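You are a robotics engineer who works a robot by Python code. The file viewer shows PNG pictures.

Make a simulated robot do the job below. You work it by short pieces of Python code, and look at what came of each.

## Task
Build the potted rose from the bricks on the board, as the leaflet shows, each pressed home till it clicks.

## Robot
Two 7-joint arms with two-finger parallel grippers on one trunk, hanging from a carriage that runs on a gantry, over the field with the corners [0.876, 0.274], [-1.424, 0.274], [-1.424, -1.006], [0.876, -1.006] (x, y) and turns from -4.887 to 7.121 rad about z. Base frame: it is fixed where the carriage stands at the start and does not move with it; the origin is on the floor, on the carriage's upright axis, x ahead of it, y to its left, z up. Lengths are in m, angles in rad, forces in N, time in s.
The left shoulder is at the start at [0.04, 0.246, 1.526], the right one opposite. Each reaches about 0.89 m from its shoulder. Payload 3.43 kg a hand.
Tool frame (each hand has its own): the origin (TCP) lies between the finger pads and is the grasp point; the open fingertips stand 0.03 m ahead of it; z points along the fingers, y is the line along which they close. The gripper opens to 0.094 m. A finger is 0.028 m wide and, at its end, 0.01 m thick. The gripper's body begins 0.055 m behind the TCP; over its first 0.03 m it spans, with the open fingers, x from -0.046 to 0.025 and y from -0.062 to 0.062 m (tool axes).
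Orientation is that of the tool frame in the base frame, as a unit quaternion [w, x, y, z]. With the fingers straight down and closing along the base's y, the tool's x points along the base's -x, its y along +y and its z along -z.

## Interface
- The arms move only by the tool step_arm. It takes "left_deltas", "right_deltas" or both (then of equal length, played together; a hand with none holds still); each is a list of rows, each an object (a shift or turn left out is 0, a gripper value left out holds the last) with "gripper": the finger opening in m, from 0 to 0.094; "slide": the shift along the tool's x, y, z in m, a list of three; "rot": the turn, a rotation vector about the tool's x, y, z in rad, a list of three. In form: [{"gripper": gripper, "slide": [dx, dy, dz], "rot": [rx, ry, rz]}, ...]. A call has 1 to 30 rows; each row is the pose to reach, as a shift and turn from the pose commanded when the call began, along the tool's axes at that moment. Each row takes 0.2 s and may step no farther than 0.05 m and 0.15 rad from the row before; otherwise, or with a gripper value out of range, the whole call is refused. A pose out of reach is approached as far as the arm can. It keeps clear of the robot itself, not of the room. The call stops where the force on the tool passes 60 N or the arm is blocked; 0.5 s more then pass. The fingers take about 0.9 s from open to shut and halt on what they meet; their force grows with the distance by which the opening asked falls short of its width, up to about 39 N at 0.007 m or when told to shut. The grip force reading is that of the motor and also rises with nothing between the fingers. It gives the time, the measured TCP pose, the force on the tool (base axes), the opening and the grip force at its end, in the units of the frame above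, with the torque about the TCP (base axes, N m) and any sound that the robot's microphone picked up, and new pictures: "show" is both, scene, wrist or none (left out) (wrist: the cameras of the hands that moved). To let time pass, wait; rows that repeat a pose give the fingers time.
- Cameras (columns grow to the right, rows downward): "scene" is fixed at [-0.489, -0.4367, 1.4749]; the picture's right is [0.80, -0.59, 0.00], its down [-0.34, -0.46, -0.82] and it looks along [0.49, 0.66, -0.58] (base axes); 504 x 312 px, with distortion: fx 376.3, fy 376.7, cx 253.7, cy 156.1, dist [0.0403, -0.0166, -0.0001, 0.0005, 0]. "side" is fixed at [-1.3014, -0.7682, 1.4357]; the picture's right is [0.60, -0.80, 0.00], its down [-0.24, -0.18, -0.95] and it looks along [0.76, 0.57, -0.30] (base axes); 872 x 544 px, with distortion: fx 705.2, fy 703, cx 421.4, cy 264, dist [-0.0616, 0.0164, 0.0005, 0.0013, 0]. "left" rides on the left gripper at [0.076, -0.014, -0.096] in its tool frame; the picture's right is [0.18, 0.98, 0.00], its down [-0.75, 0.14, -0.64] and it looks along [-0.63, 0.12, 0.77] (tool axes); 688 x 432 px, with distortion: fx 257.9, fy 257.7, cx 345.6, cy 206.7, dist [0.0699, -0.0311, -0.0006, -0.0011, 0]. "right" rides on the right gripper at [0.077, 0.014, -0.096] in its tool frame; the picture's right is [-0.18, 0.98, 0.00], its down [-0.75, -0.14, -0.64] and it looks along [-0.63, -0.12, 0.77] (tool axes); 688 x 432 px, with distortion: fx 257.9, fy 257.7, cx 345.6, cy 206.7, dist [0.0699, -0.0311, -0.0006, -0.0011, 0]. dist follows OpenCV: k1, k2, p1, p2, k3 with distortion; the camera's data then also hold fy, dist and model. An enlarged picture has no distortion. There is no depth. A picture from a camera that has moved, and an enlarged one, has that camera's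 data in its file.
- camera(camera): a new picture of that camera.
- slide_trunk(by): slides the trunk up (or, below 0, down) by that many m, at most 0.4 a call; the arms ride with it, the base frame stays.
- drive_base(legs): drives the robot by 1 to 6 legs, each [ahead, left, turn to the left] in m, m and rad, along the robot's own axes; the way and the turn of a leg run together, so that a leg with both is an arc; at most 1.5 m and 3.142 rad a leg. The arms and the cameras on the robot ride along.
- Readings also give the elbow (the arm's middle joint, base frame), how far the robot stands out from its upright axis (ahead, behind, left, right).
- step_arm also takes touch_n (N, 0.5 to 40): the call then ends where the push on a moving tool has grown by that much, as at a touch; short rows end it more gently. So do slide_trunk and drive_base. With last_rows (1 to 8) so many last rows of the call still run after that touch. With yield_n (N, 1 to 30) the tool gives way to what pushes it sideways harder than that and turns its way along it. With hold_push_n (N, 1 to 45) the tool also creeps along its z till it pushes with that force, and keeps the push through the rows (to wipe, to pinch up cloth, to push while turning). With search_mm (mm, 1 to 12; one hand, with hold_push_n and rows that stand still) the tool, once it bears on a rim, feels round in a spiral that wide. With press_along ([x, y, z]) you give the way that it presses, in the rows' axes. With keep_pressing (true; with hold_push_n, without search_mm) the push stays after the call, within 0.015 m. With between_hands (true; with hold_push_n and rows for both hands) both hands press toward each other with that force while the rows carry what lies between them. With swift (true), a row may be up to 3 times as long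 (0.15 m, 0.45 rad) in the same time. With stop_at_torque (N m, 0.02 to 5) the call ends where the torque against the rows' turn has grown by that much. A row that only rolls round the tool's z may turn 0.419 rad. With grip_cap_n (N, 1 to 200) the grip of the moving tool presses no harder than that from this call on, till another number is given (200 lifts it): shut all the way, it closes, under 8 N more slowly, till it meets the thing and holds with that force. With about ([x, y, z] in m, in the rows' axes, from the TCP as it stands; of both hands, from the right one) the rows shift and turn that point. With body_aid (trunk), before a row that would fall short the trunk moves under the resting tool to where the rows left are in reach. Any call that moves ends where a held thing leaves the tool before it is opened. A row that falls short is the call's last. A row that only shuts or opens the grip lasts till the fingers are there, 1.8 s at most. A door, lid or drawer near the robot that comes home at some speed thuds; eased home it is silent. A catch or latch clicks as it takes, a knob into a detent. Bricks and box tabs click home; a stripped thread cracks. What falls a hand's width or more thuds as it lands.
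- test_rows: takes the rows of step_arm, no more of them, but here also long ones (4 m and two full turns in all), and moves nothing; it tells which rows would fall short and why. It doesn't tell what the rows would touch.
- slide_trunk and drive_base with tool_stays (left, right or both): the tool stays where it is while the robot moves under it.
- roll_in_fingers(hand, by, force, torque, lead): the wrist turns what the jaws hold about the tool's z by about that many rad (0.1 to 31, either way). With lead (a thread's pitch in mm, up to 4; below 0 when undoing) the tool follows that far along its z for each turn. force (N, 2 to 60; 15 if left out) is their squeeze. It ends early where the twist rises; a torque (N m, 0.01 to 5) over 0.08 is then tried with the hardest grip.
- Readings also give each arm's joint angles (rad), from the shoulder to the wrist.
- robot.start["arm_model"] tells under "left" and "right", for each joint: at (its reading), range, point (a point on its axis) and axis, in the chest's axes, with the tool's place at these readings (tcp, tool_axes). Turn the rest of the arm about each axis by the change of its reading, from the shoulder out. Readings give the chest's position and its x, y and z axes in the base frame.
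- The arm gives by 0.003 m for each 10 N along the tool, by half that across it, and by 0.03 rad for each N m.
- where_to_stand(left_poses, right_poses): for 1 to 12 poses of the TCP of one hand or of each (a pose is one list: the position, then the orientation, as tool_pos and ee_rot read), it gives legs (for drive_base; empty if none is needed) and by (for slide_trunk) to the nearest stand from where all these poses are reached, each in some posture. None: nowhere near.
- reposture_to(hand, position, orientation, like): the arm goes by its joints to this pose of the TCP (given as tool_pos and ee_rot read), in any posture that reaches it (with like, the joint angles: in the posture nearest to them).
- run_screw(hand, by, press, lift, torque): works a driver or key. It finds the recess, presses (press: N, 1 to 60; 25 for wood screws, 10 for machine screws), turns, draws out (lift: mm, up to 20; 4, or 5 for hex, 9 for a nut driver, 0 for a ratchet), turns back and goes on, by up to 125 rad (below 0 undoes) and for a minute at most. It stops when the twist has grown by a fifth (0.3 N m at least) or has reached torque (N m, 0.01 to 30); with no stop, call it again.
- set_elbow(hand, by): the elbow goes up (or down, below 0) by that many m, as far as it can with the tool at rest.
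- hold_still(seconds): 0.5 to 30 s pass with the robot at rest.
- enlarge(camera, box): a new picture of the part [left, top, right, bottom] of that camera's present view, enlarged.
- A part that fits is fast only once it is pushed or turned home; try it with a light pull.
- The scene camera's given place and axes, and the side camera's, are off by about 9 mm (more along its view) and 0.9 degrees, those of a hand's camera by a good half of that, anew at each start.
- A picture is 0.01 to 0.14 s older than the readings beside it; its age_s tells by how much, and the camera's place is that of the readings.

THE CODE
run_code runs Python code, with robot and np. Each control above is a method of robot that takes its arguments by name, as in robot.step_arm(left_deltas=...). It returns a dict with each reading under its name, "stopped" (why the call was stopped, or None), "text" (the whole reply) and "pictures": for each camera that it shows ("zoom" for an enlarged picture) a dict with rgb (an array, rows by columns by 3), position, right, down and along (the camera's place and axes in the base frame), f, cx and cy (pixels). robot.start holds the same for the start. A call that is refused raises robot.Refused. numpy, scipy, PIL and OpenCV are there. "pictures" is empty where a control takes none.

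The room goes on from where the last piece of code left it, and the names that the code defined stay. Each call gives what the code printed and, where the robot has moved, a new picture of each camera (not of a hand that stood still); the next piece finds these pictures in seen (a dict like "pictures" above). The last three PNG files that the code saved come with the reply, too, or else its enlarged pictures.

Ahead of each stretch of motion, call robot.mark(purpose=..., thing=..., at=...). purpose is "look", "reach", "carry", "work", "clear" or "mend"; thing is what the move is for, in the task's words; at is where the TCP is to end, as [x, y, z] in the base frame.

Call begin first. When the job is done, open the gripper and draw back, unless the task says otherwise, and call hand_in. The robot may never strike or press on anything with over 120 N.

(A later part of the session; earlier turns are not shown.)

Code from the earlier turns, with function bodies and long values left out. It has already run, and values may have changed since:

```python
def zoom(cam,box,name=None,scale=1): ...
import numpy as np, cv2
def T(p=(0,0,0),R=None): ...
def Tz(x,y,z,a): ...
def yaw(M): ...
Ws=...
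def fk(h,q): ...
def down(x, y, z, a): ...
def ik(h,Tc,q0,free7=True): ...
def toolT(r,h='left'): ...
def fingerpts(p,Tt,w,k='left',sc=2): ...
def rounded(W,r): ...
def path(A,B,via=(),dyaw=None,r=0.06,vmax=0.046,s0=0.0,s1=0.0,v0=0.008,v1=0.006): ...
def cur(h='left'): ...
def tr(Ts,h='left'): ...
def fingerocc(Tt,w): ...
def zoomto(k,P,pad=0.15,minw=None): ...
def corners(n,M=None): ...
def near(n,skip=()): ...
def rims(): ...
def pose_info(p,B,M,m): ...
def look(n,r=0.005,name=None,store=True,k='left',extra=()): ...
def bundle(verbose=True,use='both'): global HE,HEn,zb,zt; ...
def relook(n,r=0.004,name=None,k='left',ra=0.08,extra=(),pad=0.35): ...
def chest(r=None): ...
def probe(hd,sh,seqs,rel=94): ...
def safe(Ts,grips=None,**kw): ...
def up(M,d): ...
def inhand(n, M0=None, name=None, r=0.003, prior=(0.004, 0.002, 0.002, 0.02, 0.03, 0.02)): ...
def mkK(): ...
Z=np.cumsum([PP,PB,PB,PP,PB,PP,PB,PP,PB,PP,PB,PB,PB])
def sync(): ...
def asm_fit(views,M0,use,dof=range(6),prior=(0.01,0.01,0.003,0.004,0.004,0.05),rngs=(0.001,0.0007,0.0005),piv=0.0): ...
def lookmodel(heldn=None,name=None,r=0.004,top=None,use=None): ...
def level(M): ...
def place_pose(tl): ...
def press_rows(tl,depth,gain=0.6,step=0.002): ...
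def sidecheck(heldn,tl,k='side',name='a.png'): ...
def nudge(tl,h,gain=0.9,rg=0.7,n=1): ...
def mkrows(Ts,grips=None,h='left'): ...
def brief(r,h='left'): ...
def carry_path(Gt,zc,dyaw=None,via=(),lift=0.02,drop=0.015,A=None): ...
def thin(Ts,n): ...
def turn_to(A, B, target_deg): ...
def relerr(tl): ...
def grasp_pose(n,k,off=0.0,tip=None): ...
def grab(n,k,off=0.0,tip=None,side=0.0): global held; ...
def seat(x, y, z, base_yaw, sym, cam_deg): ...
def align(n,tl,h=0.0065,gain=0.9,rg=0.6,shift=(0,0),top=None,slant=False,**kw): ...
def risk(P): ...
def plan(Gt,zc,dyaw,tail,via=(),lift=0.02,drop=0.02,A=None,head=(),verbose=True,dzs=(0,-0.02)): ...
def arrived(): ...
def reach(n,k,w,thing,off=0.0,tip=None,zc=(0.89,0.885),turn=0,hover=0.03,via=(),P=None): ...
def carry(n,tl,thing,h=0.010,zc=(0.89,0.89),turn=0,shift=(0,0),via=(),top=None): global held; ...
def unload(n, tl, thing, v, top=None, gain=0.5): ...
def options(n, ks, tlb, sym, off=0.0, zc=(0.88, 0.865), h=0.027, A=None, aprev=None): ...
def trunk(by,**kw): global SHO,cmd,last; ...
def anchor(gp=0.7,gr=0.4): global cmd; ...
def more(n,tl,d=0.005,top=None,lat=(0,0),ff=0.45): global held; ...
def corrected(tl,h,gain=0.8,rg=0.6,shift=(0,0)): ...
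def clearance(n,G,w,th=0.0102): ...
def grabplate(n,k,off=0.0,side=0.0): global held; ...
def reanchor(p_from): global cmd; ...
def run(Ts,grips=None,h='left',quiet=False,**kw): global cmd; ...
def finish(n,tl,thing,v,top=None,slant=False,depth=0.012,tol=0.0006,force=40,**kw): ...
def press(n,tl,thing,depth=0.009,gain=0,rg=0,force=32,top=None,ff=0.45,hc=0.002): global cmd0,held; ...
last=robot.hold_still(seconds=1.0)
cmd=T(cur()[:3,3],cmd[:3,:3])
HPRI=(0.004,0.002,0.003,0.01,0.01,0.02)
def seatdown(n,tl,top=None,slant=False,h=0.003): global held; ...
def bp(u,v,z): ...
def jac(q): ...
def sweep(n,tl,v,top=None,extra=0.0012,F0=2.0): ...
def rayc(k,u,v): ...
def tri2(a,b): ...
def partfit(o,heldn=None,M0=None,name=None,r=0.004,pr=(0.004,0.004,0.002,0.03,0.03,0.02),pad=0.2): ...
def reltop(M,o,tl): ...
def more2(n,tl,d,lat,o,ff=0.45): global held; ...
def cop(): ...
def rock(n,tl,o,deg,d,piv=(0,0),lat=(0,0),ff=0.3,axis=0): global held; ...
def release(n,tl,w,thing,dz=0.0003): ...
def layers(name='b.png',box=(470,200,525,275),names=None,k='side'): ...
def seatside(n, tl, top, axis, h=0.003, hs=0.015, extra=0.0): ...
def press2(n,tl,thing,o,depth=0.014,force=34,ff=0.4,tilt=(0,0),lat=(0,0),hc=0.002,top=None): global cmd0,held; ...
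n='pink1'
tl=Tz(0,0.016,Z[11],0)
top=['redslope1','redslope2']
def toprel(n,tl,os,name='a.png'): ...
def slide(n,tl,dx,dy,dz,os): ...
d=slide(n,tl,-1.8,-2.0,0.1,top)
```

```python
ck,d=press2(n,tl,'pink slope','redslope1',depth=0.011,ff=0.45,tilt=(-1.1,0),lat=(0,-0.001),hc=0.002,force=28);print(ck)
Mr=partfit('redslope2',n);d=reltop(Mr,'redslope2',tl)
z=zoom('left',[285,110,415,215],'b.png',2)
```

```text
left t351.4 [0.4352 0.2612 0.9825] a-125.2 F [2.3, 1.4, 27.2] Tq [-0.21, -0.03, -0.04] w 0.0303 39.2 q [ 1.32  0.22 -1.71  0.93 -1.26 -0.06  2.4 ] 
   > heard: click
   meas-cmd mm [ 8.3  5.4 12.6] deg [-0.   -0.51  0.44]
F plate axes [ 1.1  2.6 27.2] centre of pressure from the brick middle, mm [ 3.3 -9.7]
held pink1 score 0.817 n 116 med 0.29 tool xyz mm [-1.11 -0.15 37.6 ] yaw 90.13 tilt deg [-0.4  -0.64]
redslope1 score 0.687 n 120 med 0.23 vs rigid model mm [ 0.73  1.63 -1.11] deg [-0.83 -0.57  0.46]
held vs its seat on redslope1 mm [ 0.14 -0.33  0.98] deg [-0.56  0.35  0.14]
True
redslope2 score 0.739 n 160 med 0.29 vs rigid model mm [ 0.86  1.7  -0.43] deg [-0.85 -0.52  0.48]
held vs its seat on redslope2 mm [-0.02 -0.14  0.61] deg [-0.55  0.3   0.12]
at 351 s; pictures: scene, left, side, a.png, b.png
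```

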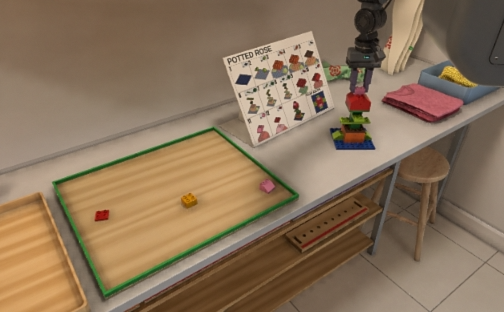

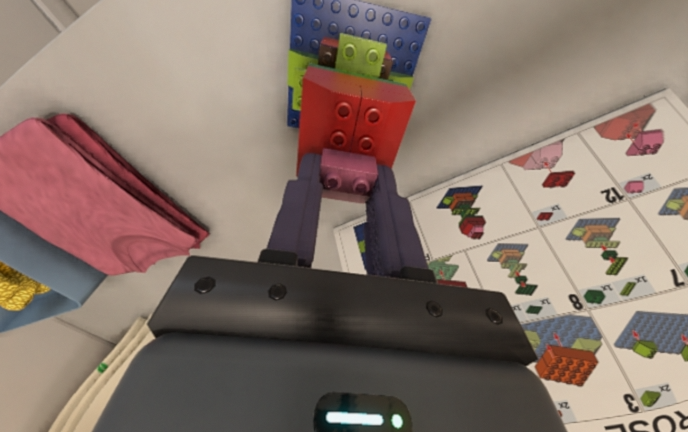

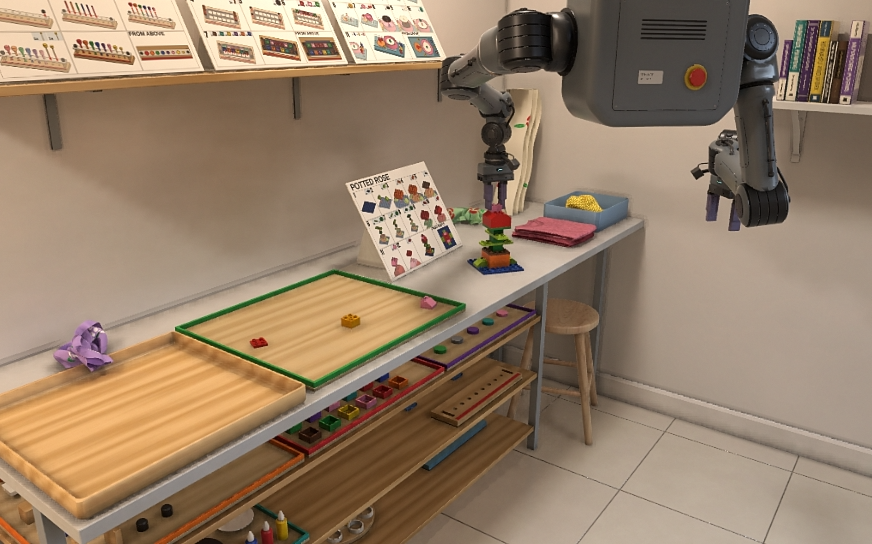

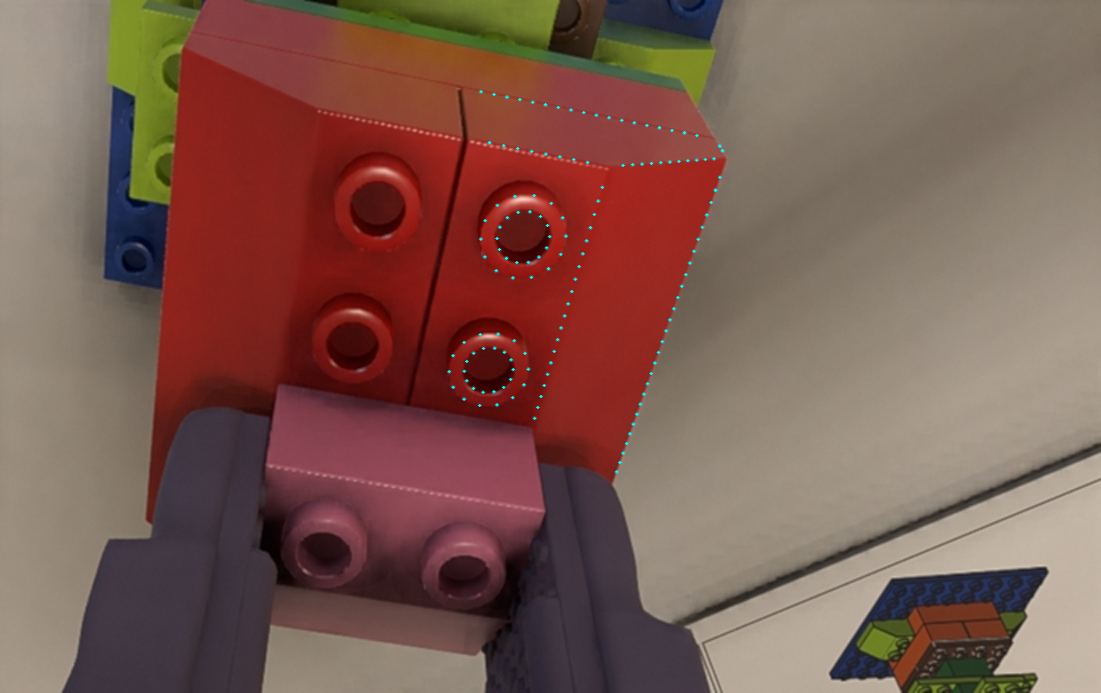

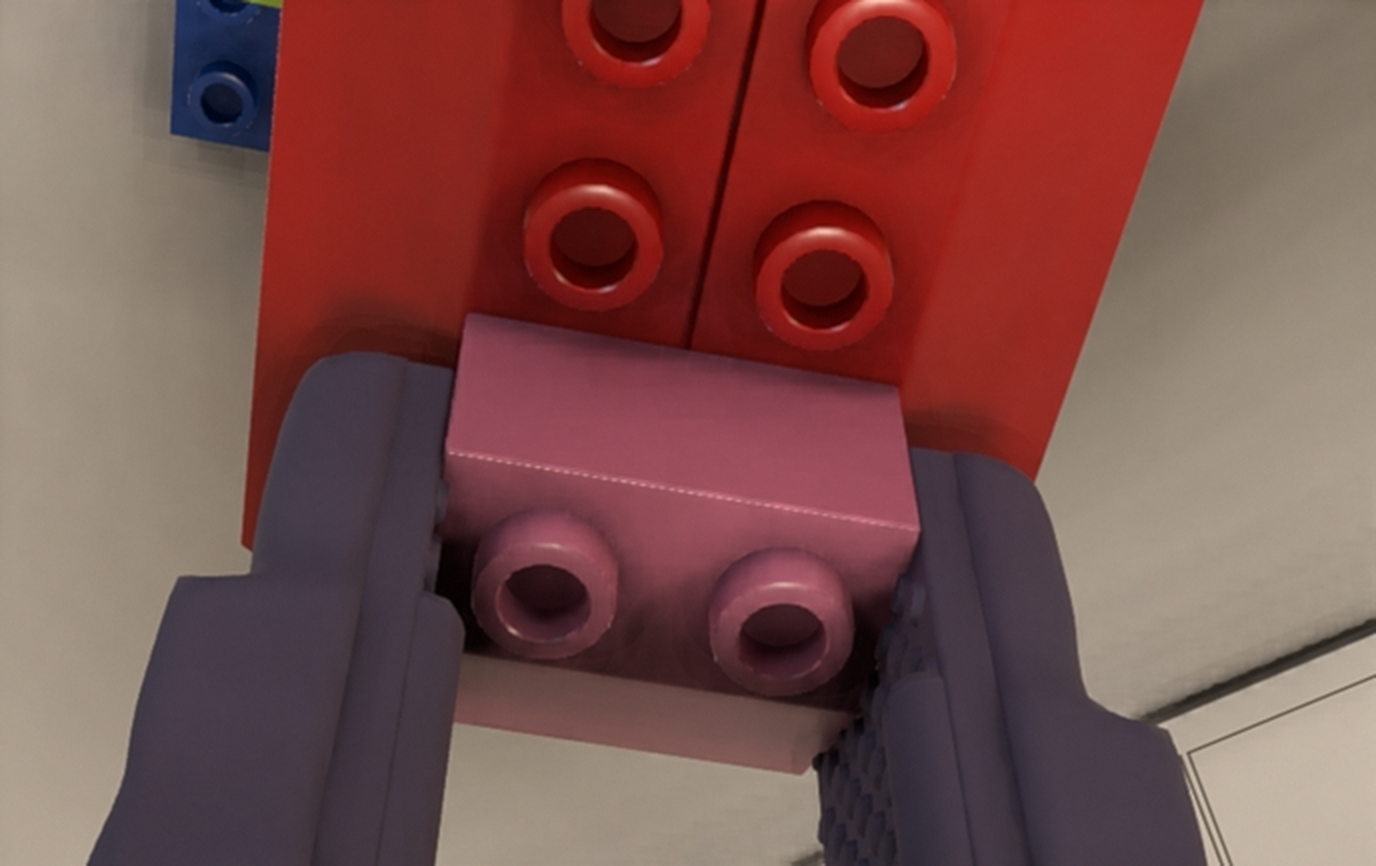

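```python
release(n,tl,0.046,'pink slope',dz=0.0003);anchor(0.7,0)
n='pink2';print(np.degrees(yaw(Ws[n])),np.degrees(yaw(grasp_pose(n,1))),clearance(n,grasp_pose(n,1),0.046))
reach(n,1,0.046,'pink slope',off=0.0005,tip=0.007,zc=(1.022,0.885),turn=50)
print(last['left_elbow'],clearance(n,grasp_pose(n,1),0.046))
```

```text
left t352.3 [0.4348 0.2611 0.9821] a-125.3 F [-1.0, -0.1, 0.2] Tq [0.01, 0.02, 0.01] w 0.0464 0.0 q [ 1.32  0.22 -1.71  0.93 -1.26 -0.08  2.4 ] 
   meas-cmd mm [ 1.3  0.8 -0.7] deg [-0.08  0.29  0.34]
model score 0.691 n 1307 med 0.46 shift mm [ 0.6 -0.1 -0.7] yaw -35.44 tilt [0.0006 0.0039] pos [0.4268 0.2476 0.7779]
-164.86829147343406 -74.86829147343406 {'rim': np.float64(6.5)}
plan rows 14 turn 51 (0, 0, 0, 0, np.float64(7.1))
left t355.6 [0.027  0.1989 0.8569] a-74.9 F [-0.1, -0.5, -0.5] Tq [0.02, 0.0, 0.01] w 0.0464 0.1 q [ 0.43  1.24 -1.28  1.86 -0.84 -0.5   2.93] 
   meas-cmd mm [-0.4 -0.6 -0.2] deg [-0.11  0.23 -0.02]
pink2 left score 0.782 n 159 med 0.42 shift mm [ 1.  -0.6] deg -0.47
[-0.2055, 0.1949, 1.3011] {'rim': np.float64(5.5)}
at 356 s; pictures: scene, left, side, a.png
```

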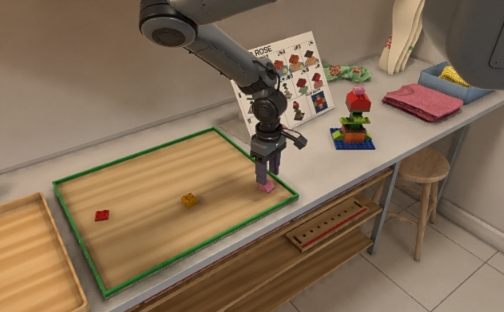

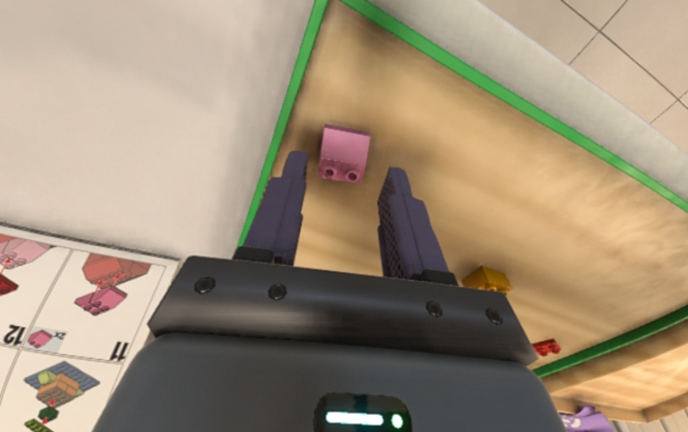

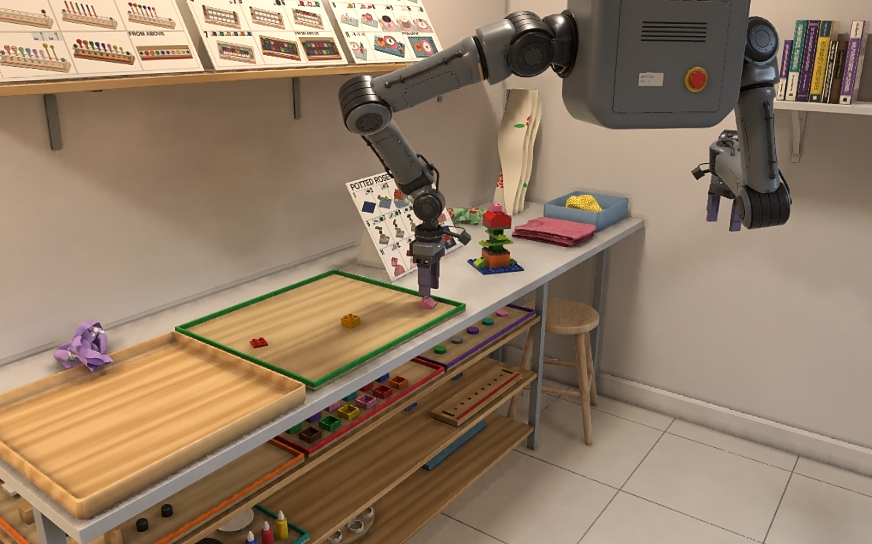

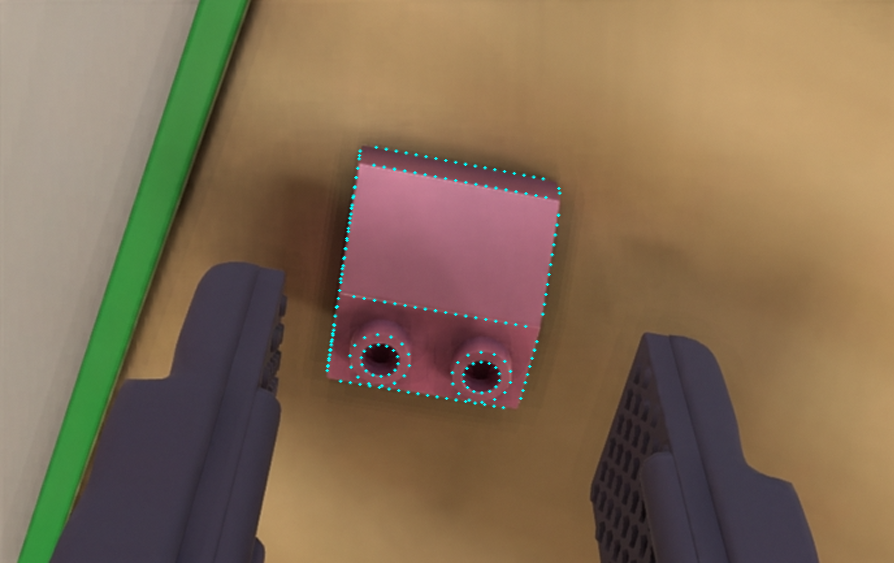

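```python
grab(n,1,off=0.0005,tip=0.007,side=0.001)
Ws['plate']=level(Ws['plate']);Ws['plate'][2,3]=0.7785;sync()
tl=Tz(0,-0.016,Z[11],np.pi);print(np.degrees(yaw(place_pose(tl))),place_pose(tl)[:3,3])
```

```text
left t357.3 [0.0285 0.1988 0.8243] a-75.2 F [-0.4, 0.1, -0.6] Tq [0.02, 0.01, -0.02] w 0.0464 0.0 q [ 0.4   1.17 -1.29  1.75 -0.77 -0.5   2.86] 
   meas-cmd mm [1.  0.1 1.2] deg [-0.18  0.14  0.13]
pink2 left score 0.778 n 154 med 0.51 shift mm [-1.6  2.2] deg 0.45
before closing: brick in tool mm [-3.3  0.9 38.2]
grip 0.0306 39.1 [-0.2, 0.1, -0.2]
held pink2 score 0.753 n 102 med 0.34 tool xyz mm [-3.07 -0.21 38.17] yaw -89.66 tilt deg [0.11 0.3 ]
-125.77915208114734 [0.41569298 0.23227262 0.98308356]
at 359 s; pictures: scene, left, side, 850_zoom.png, 852_zoom.png
```

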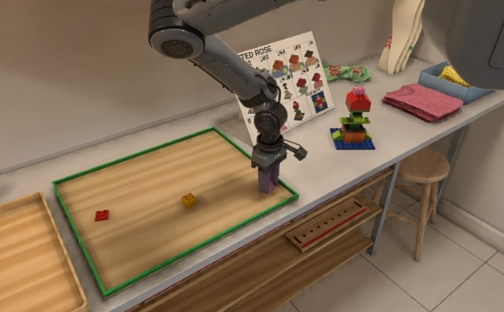

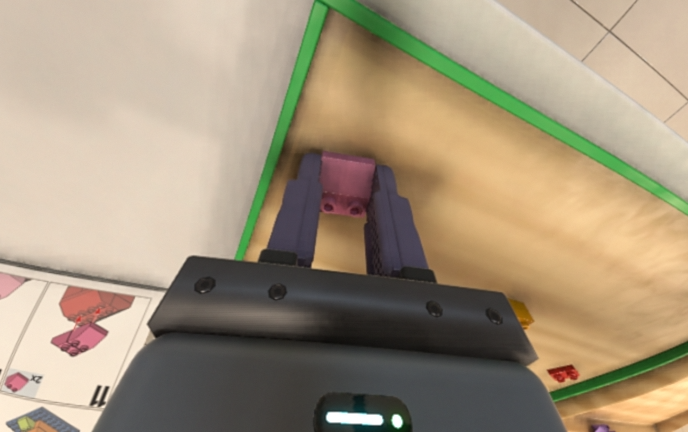

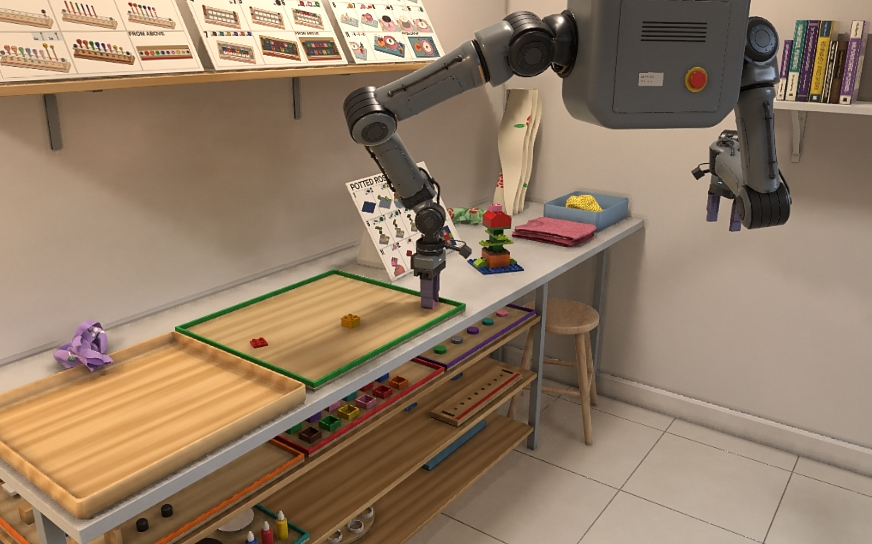

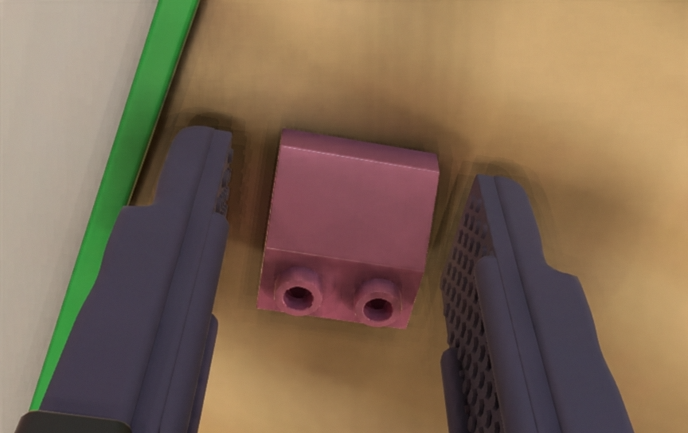

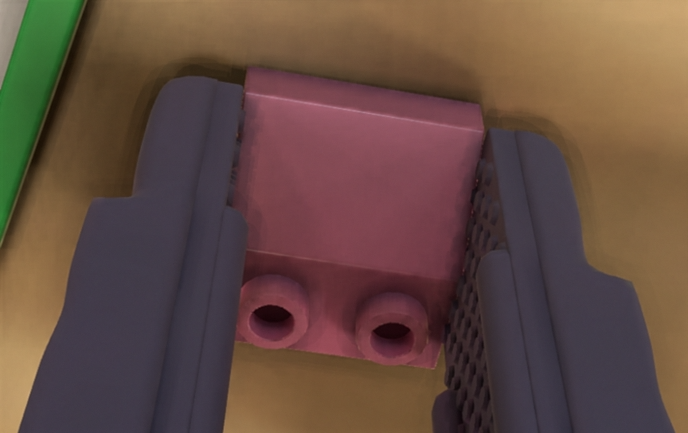

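```python
top=['redslope1','redslope2','pink1']
v=carry(n,tl,'pink slope',h=0.028,zc=(0.90,1.035),turn=-50,shift=(0,-0.0015),top=top)
held=inhand(n,prior=HPRI,name='b.png');print(last['left_elbow']);d=toprel(n,tl,['redslope1','redslope2'])
```

```text
plan rows 14 turn -50 (0, 0, 0, 0, np.float64(7.8))
left t361.8 [0.4149 0.2306 1.0139] a-125.7 F [1.1, 0.2, 0.7] Tq [0.02, -0.05, 0.0] w 0.0306 39.0 q [ 1.42  0.31 -1.78  1.22 -1.29 -0.04  2.6 ] 
   meas-cmd mm [ 0.1 -0.5  2.8] deg [-0.19  0.2   0.04]
held pink2 score 0.754 n 103 med 0.31 tool xyz mm [-2.69 -0.32 37.96] yaw -89.85 tilt deg [ 0.26 -0.25]
model score 0.685 n 1796 med 0.46 shift mm [-1.  -0.9  1.2] yaw -35.5 tilt [-0.0007  0.0031] pos [0.4258 0.2466 0.7797]
brick vs seat (plate axes): mm [ 1.14 -1.46 29.8 ] deg [-0.69  0.04 -0.09]
held pink2 score 0.749 n 104 med 0.31 tool xyz mm [-2.65 -0.36 37.92] yaw -89.93 tilt deg [ 0.36 -0.32]
[0.146, 0.2295, 1.3623]
redslope1 score 0.639 n 92 med 0.25 vs rigid model mm [-0.    0.16 -0.41] deg [ 0.01 -0.58 -0.19]
held vs its seat on redslope1 mm [ 1.74 -1.6  30.07] deg [-0.76  0.52  0.02]
redslope2 score 0.674 n 93 med 0.28 vs rigid model mm [-0.13 -0.15  0.36] deg [-0.12 -0.31  0.23]
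held vs its seat on redslope2 mm [ 1.5  -1.4  29.52] deg [-0.64  0.25 -0.41]
at 362 s; pictures: scene, left, side, c.png, b.png, a.png
```

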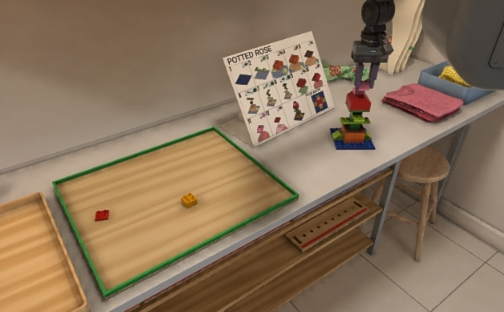

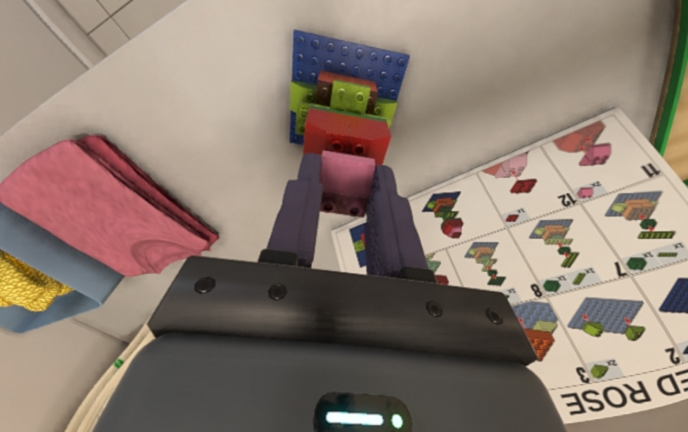

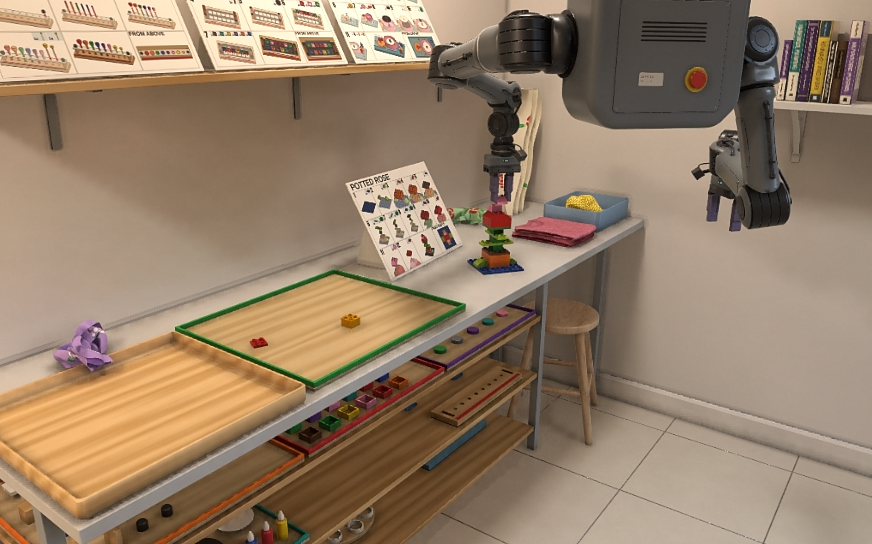

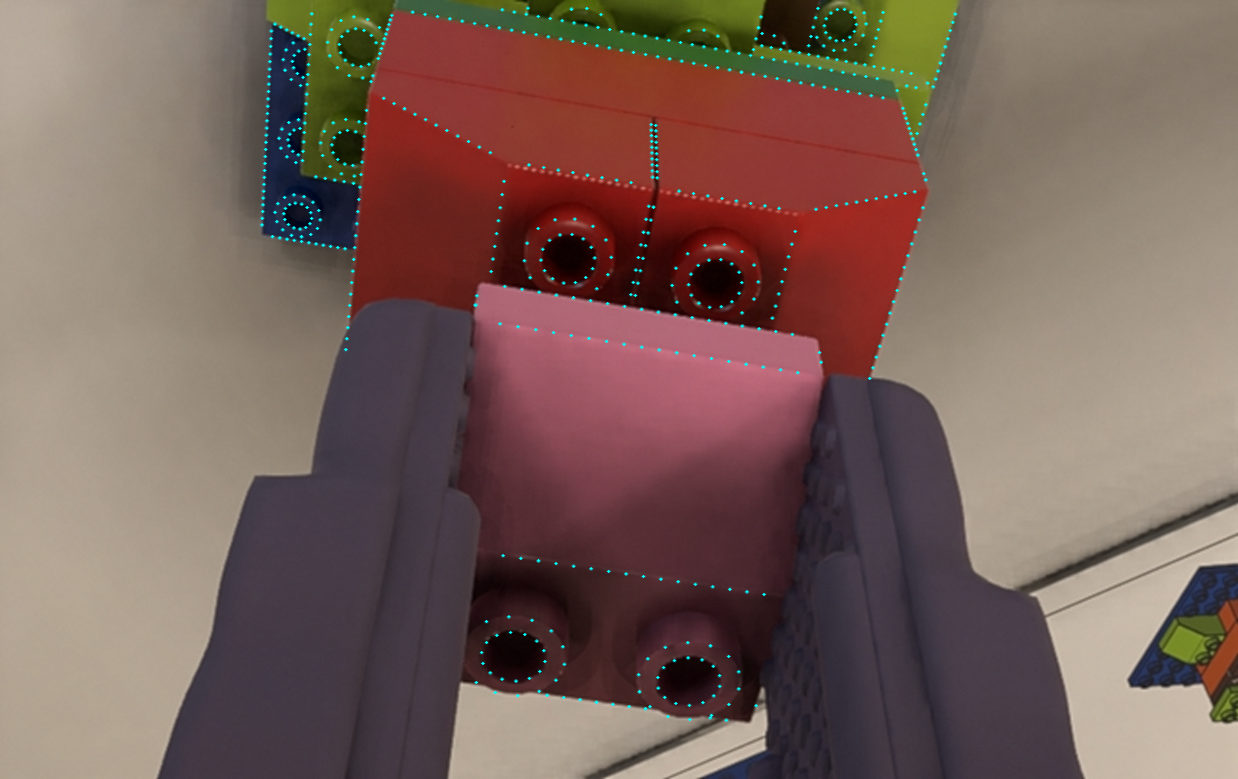

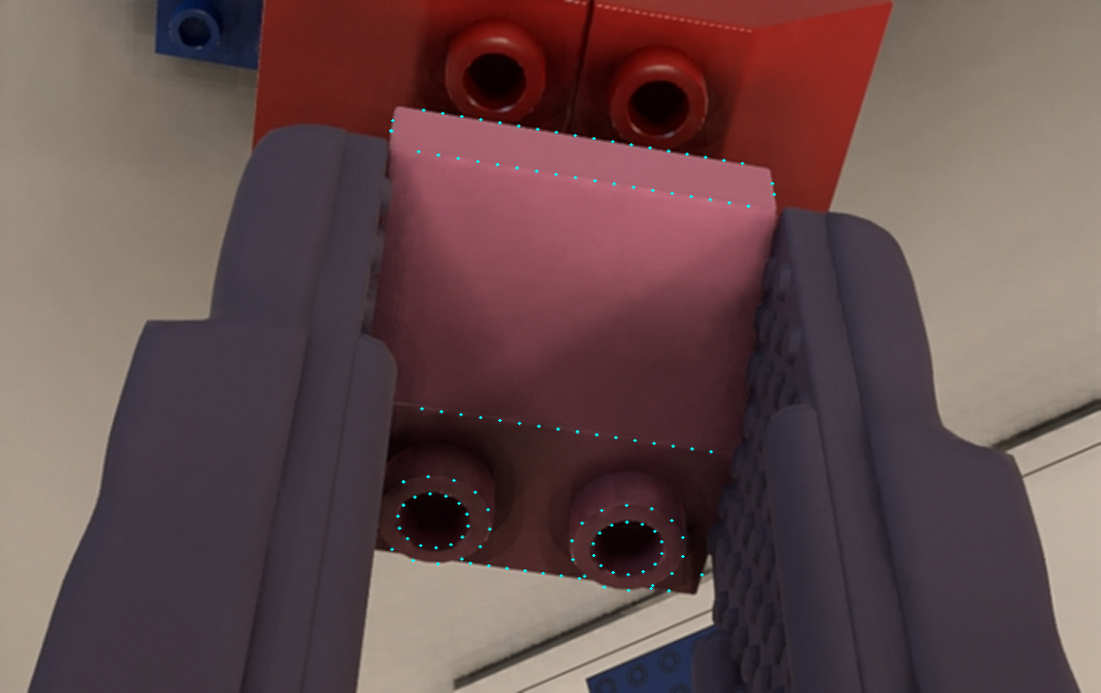

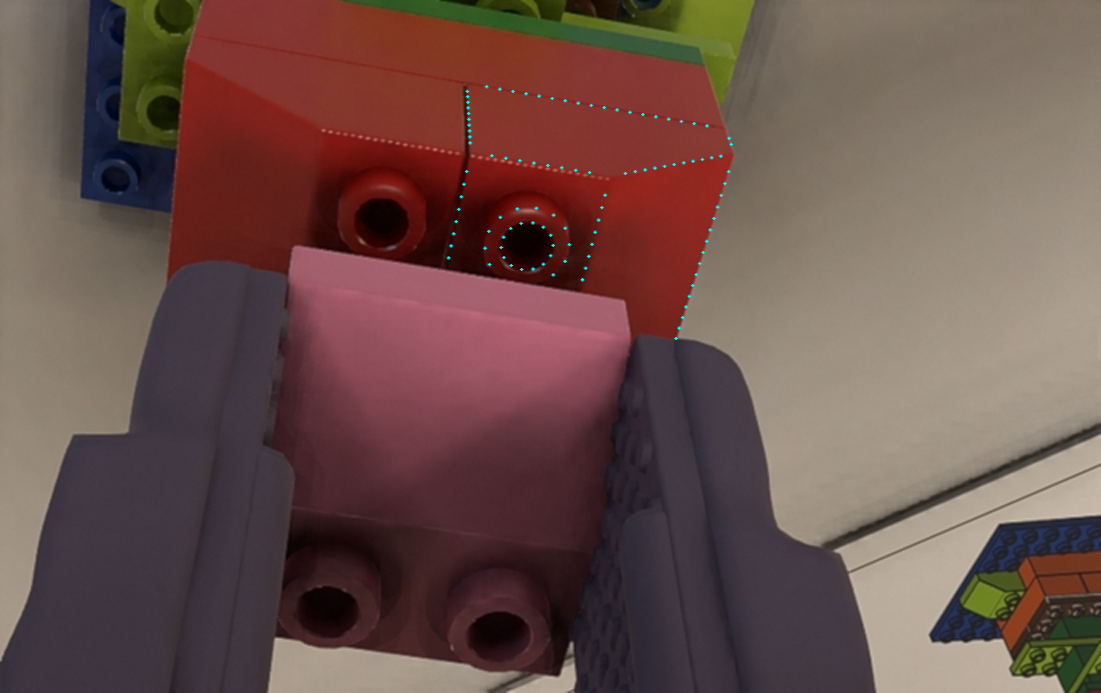

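```python
v=seatside(n,tl,top,1,extra=0.0002);d=toprel(n,tl,['pink1'])
```

```text
left t363.1 [0.415  0.2323 0.9851] a-125.6 F [0.0, -1.7, 4.2] Tq [-0.07, -0.02, 0.0] w 0.0306 39.4 q [ 1.38  0.3  -1.8   1.17 -1.24 -0.06  2.57] 
   meas-cmd mm [ 0.2  0.5 -1.1] deg [-0.31  0.3   0.23]
model score 0.664 n 1670 med 0.5 shift mm [ 0.7 -0.2 -2.4] yaw -35.46 tilt [-0.0008  0.0063] pos [0.4265 0.2464 0.7773]
brick vs seat (plate axes): mm [-0.14 -0.37  3.42] deg [-0.15 -0.06 -0.06]
pink1 score 0.899 n 97 med 0.58 vs rigid model mm [-0.16 -0.84  0.77] deg [ 0.23 -0.35 -0.08]
held vs its seat on pink1 mm [0.08 0.48 2.78] deg [-0.38  0.29  0.02]
at 363 s; pictures: scene, left, side, c.png, a.png
```

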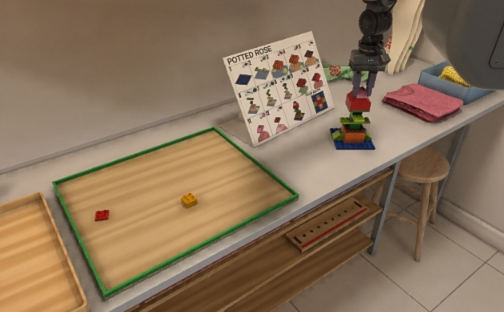

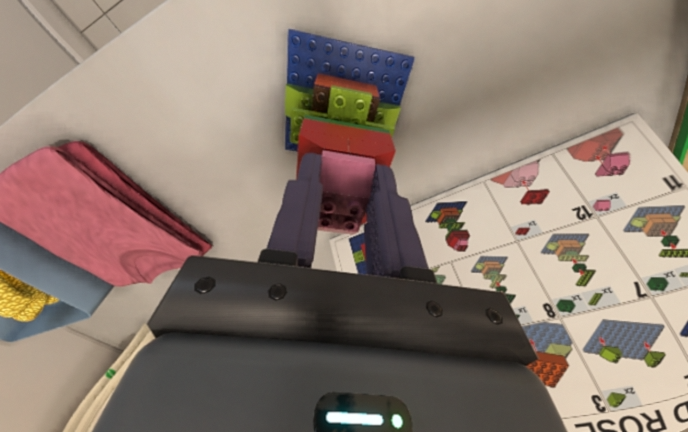

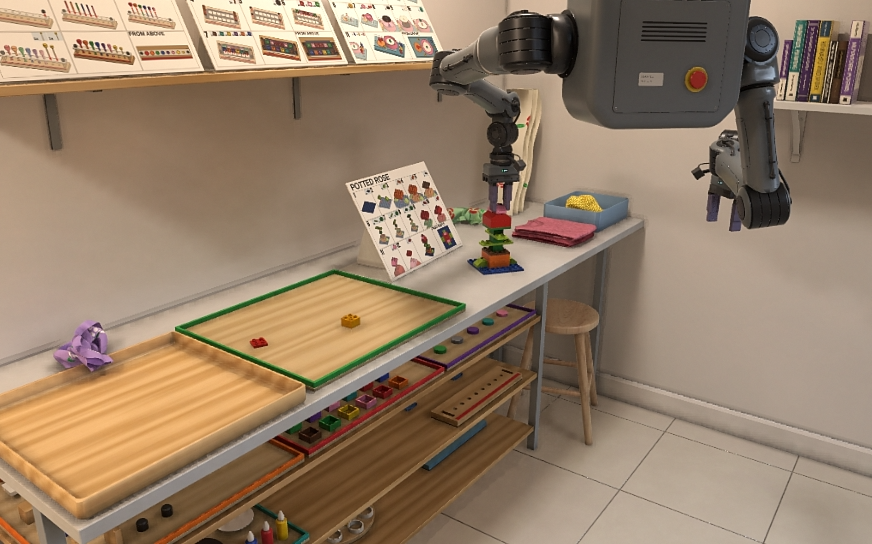

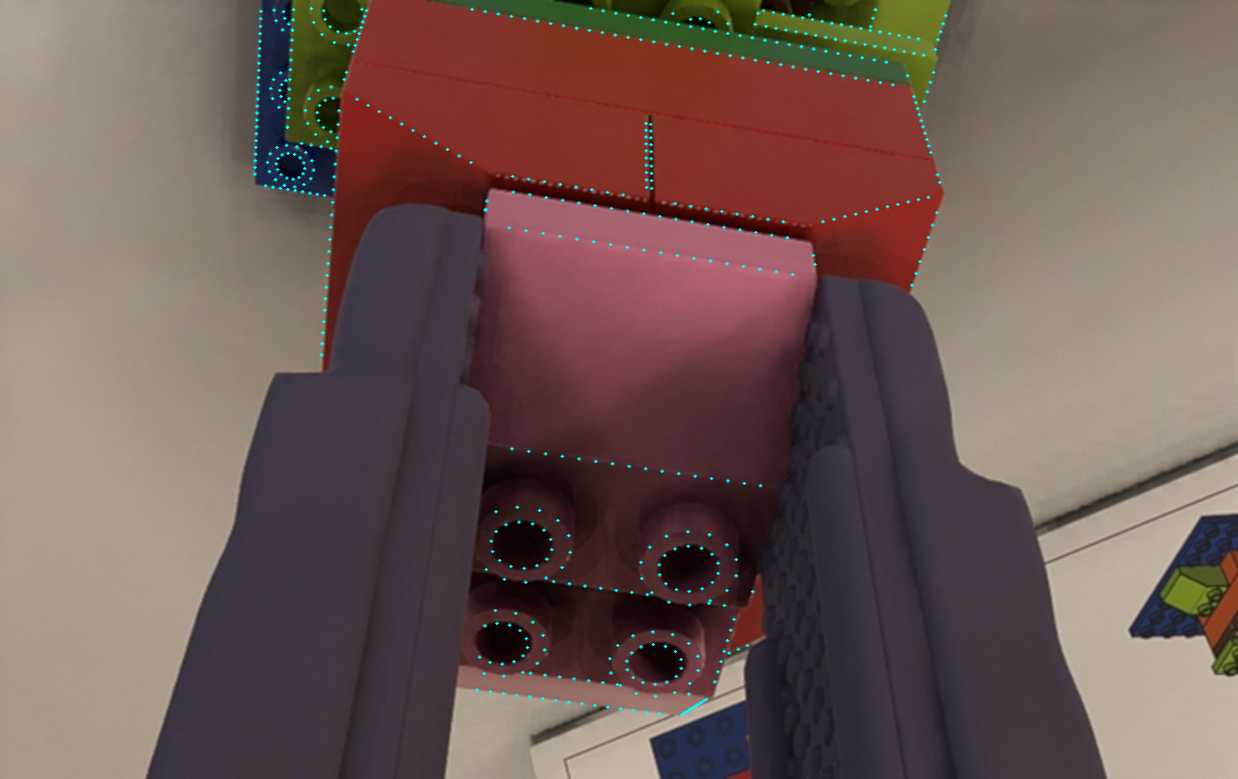

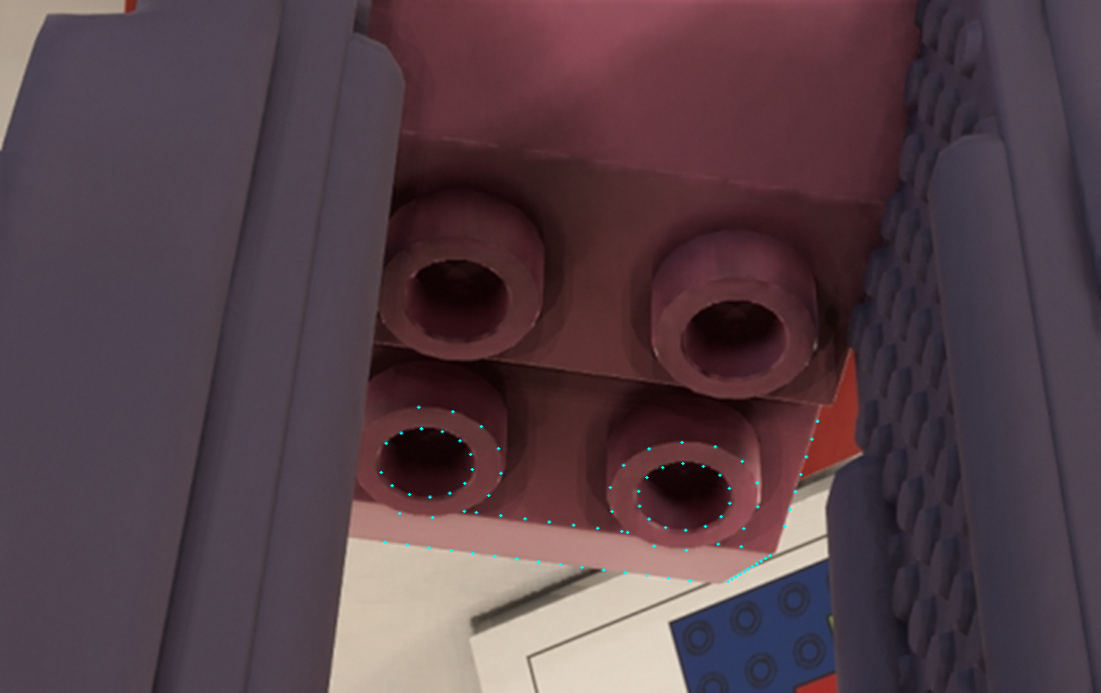

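```python
ck,d=press2(n,tl,'pink slope','pink1',depth=0.0105,ff=0.42,tilt=(0.5,0),lat=(0,0),hc=0.002,force=28);print(ck)
z=zoom('left',[285,110,415,245],'b.png',2)
```

```text
left t364.4 [0.4139 0.2328 0.9824] a-125.5 F [-1.6, -2.7, 26.1] Tq [-0.04, 0.23, 0.02] w 0.0306 38.2 q [ 1.36  0.3  -1.79  1.19 -1.23 -0.09  2.57] 
   > heard: click
   meas-cmd mm [ 3.6  4.3 10.2] deg [-0.3   0.03  0.33]
F plate axes [ 0.4 -3.2 26.1] centre of pressure from the brick middle, mm [-7.1 -4.8]
held pink2 score 0.733 n 101 med 0.36 tool xyz mm [-2.77 -0.37 37.97] yaw -90.09 tilt deg [ 0.46 -0.01]
pink1 score 0.889 n 97 med 0.63 vs rigid model mm [-1.31 -0.43  1.52] deg [ 0.99 -0.23 -0.13]
held vs its seat on pink1 mm [ 0.19  0.39 -0.26] deg [-0.17 -0.14  0.02]
True
at 364 s; pictures: scene, left, side, a.png, b.png
```

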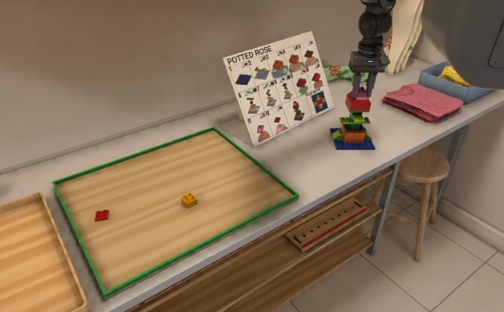

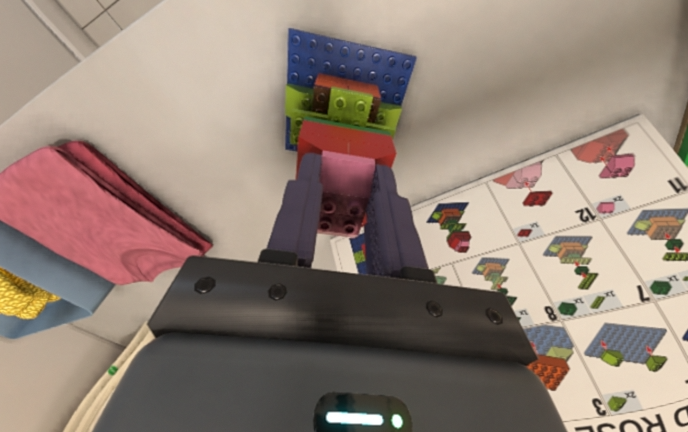

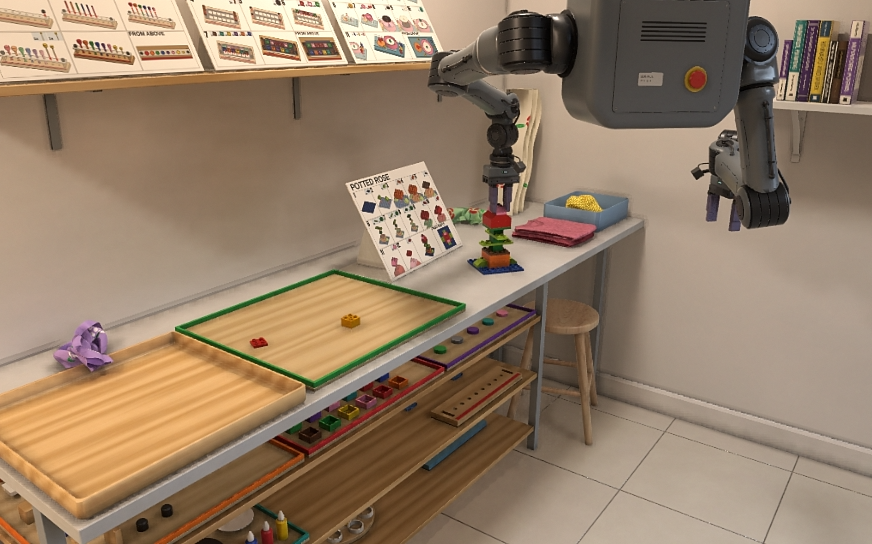

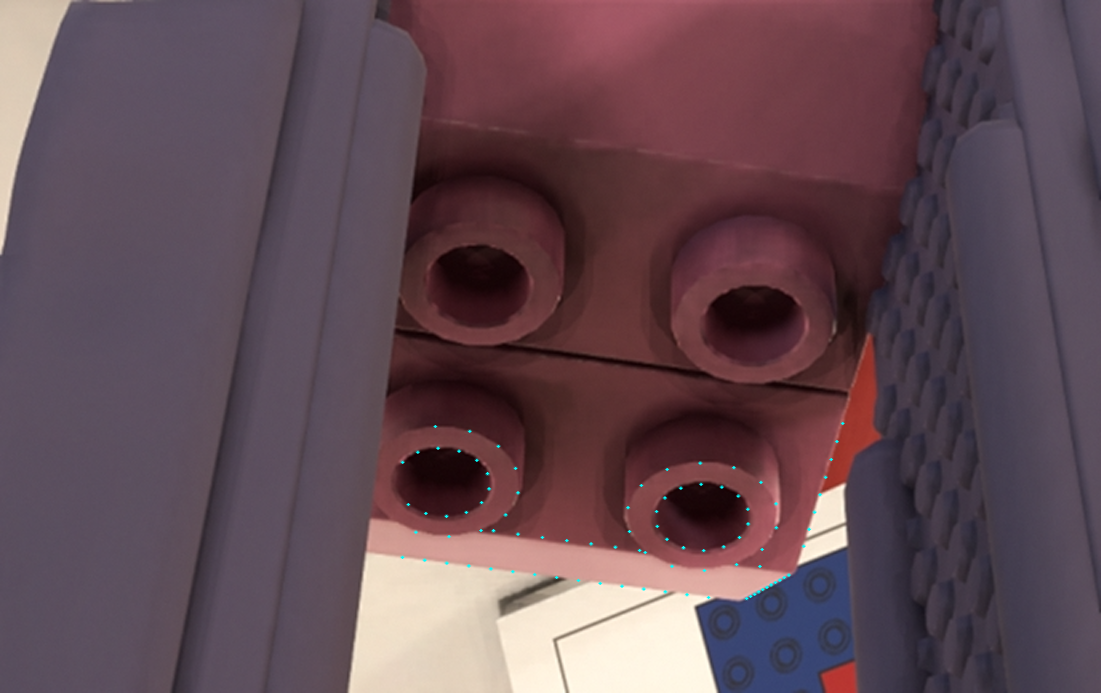

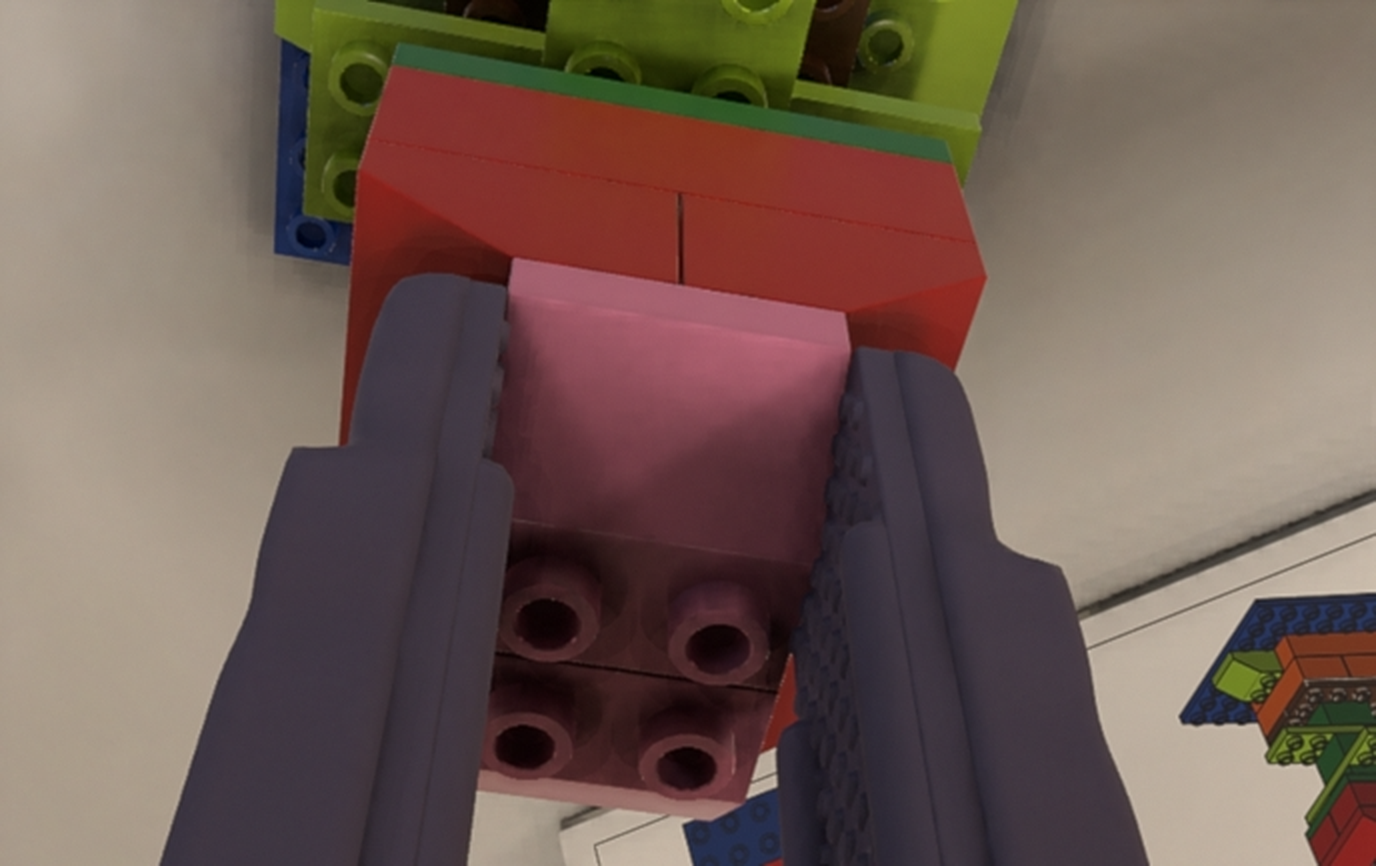

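```python
release(n,tl,0.046,'pink slope',dz=0.0003);anchor(0.7,0)
n='redplate';G=grasp_pose(n,0);print(np.degrees(yaw(Ws[n])),np.degrees(yaw(G)),clearance(n,G,0.048))
dT=0.035;H=up(G,0.03+dT)
P=plan(H,(1.022,0.905),turn_to(cmd,H,11),[up(G,dT-0.004)],(),lift=0.03,drop=0.005)
robot.mark(purpose='reach',thing='small red plate',at=G[:3,3].tolist())
run(P,[None if i<4 else 0.048 for i in range(len(P))]);arrived()
trunk(-dT)
M,sc=relook(n,0.006,'a.png',pad=1.0);print(sc,last['left_elbow'])
if sc>0.6: Ws[n]=M
```

```text
left t365.5 [0.4133 0.2337 0.9822] a-125.6 F [-0.9, -0.3, 1.0] Tq [-0.01, -0.01, -0.04] w 0.0465 0.0 q [ 1.36  0.3  -1.79  1.16 -1.23 -0.07  2.56] 
   meas-cmd mm [-1.1  1.4 -0.5] deg [-0.36  0.15  0.23]
model score 0.654 n 1201 med 0.44 shift mm [-1.1  0.8  1.9] yaw -35.41 tilt [-0.0002 -0.0005] pos [0.4254 0.2472 0.7792]
-113.9733686594258 -113.9733686594258 {'rim': np.float64(25.3)}
plan rows 22 turn 12 (0, 1, 0, 0.75, np.float64(9.5))
left t370.4 [-0.3812  0.3599  0.8834] a-114.0 F [-0.1, 0.7, 0.4] Tq [-0.02, -0.02, 0.01] w 0.0485 0.1 q [ 0.71  1.44 -2.15  0.9  -0.16  0.57  1.87] 
   meas-cmd mm [ 1.1 -1.   1.3] deg [-0.06  0.1  -0.01]
left t371.4 [-0.3829  0.3599  0.8507] a-114.0 F [-0.8, -0.2, -0.6] Tq [0.03, 0.02, 0.03] w 0.0485 0.0 q [ 0.71  1.45 -2.14  0.9  -0.17  0.57  1.86] 
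shoulder [-0.018 -0.064  1.387] meas-cmd [-1.4 -0.3  2.7]
redplate left score 0.77 n 182 med 0.47 shift mm [-0.3  0.5] deg -0.2
0.77 [-0.2458, 0.1806, 1.3227]
at 371 s; pictures: scene, right, left, side, a.png
```

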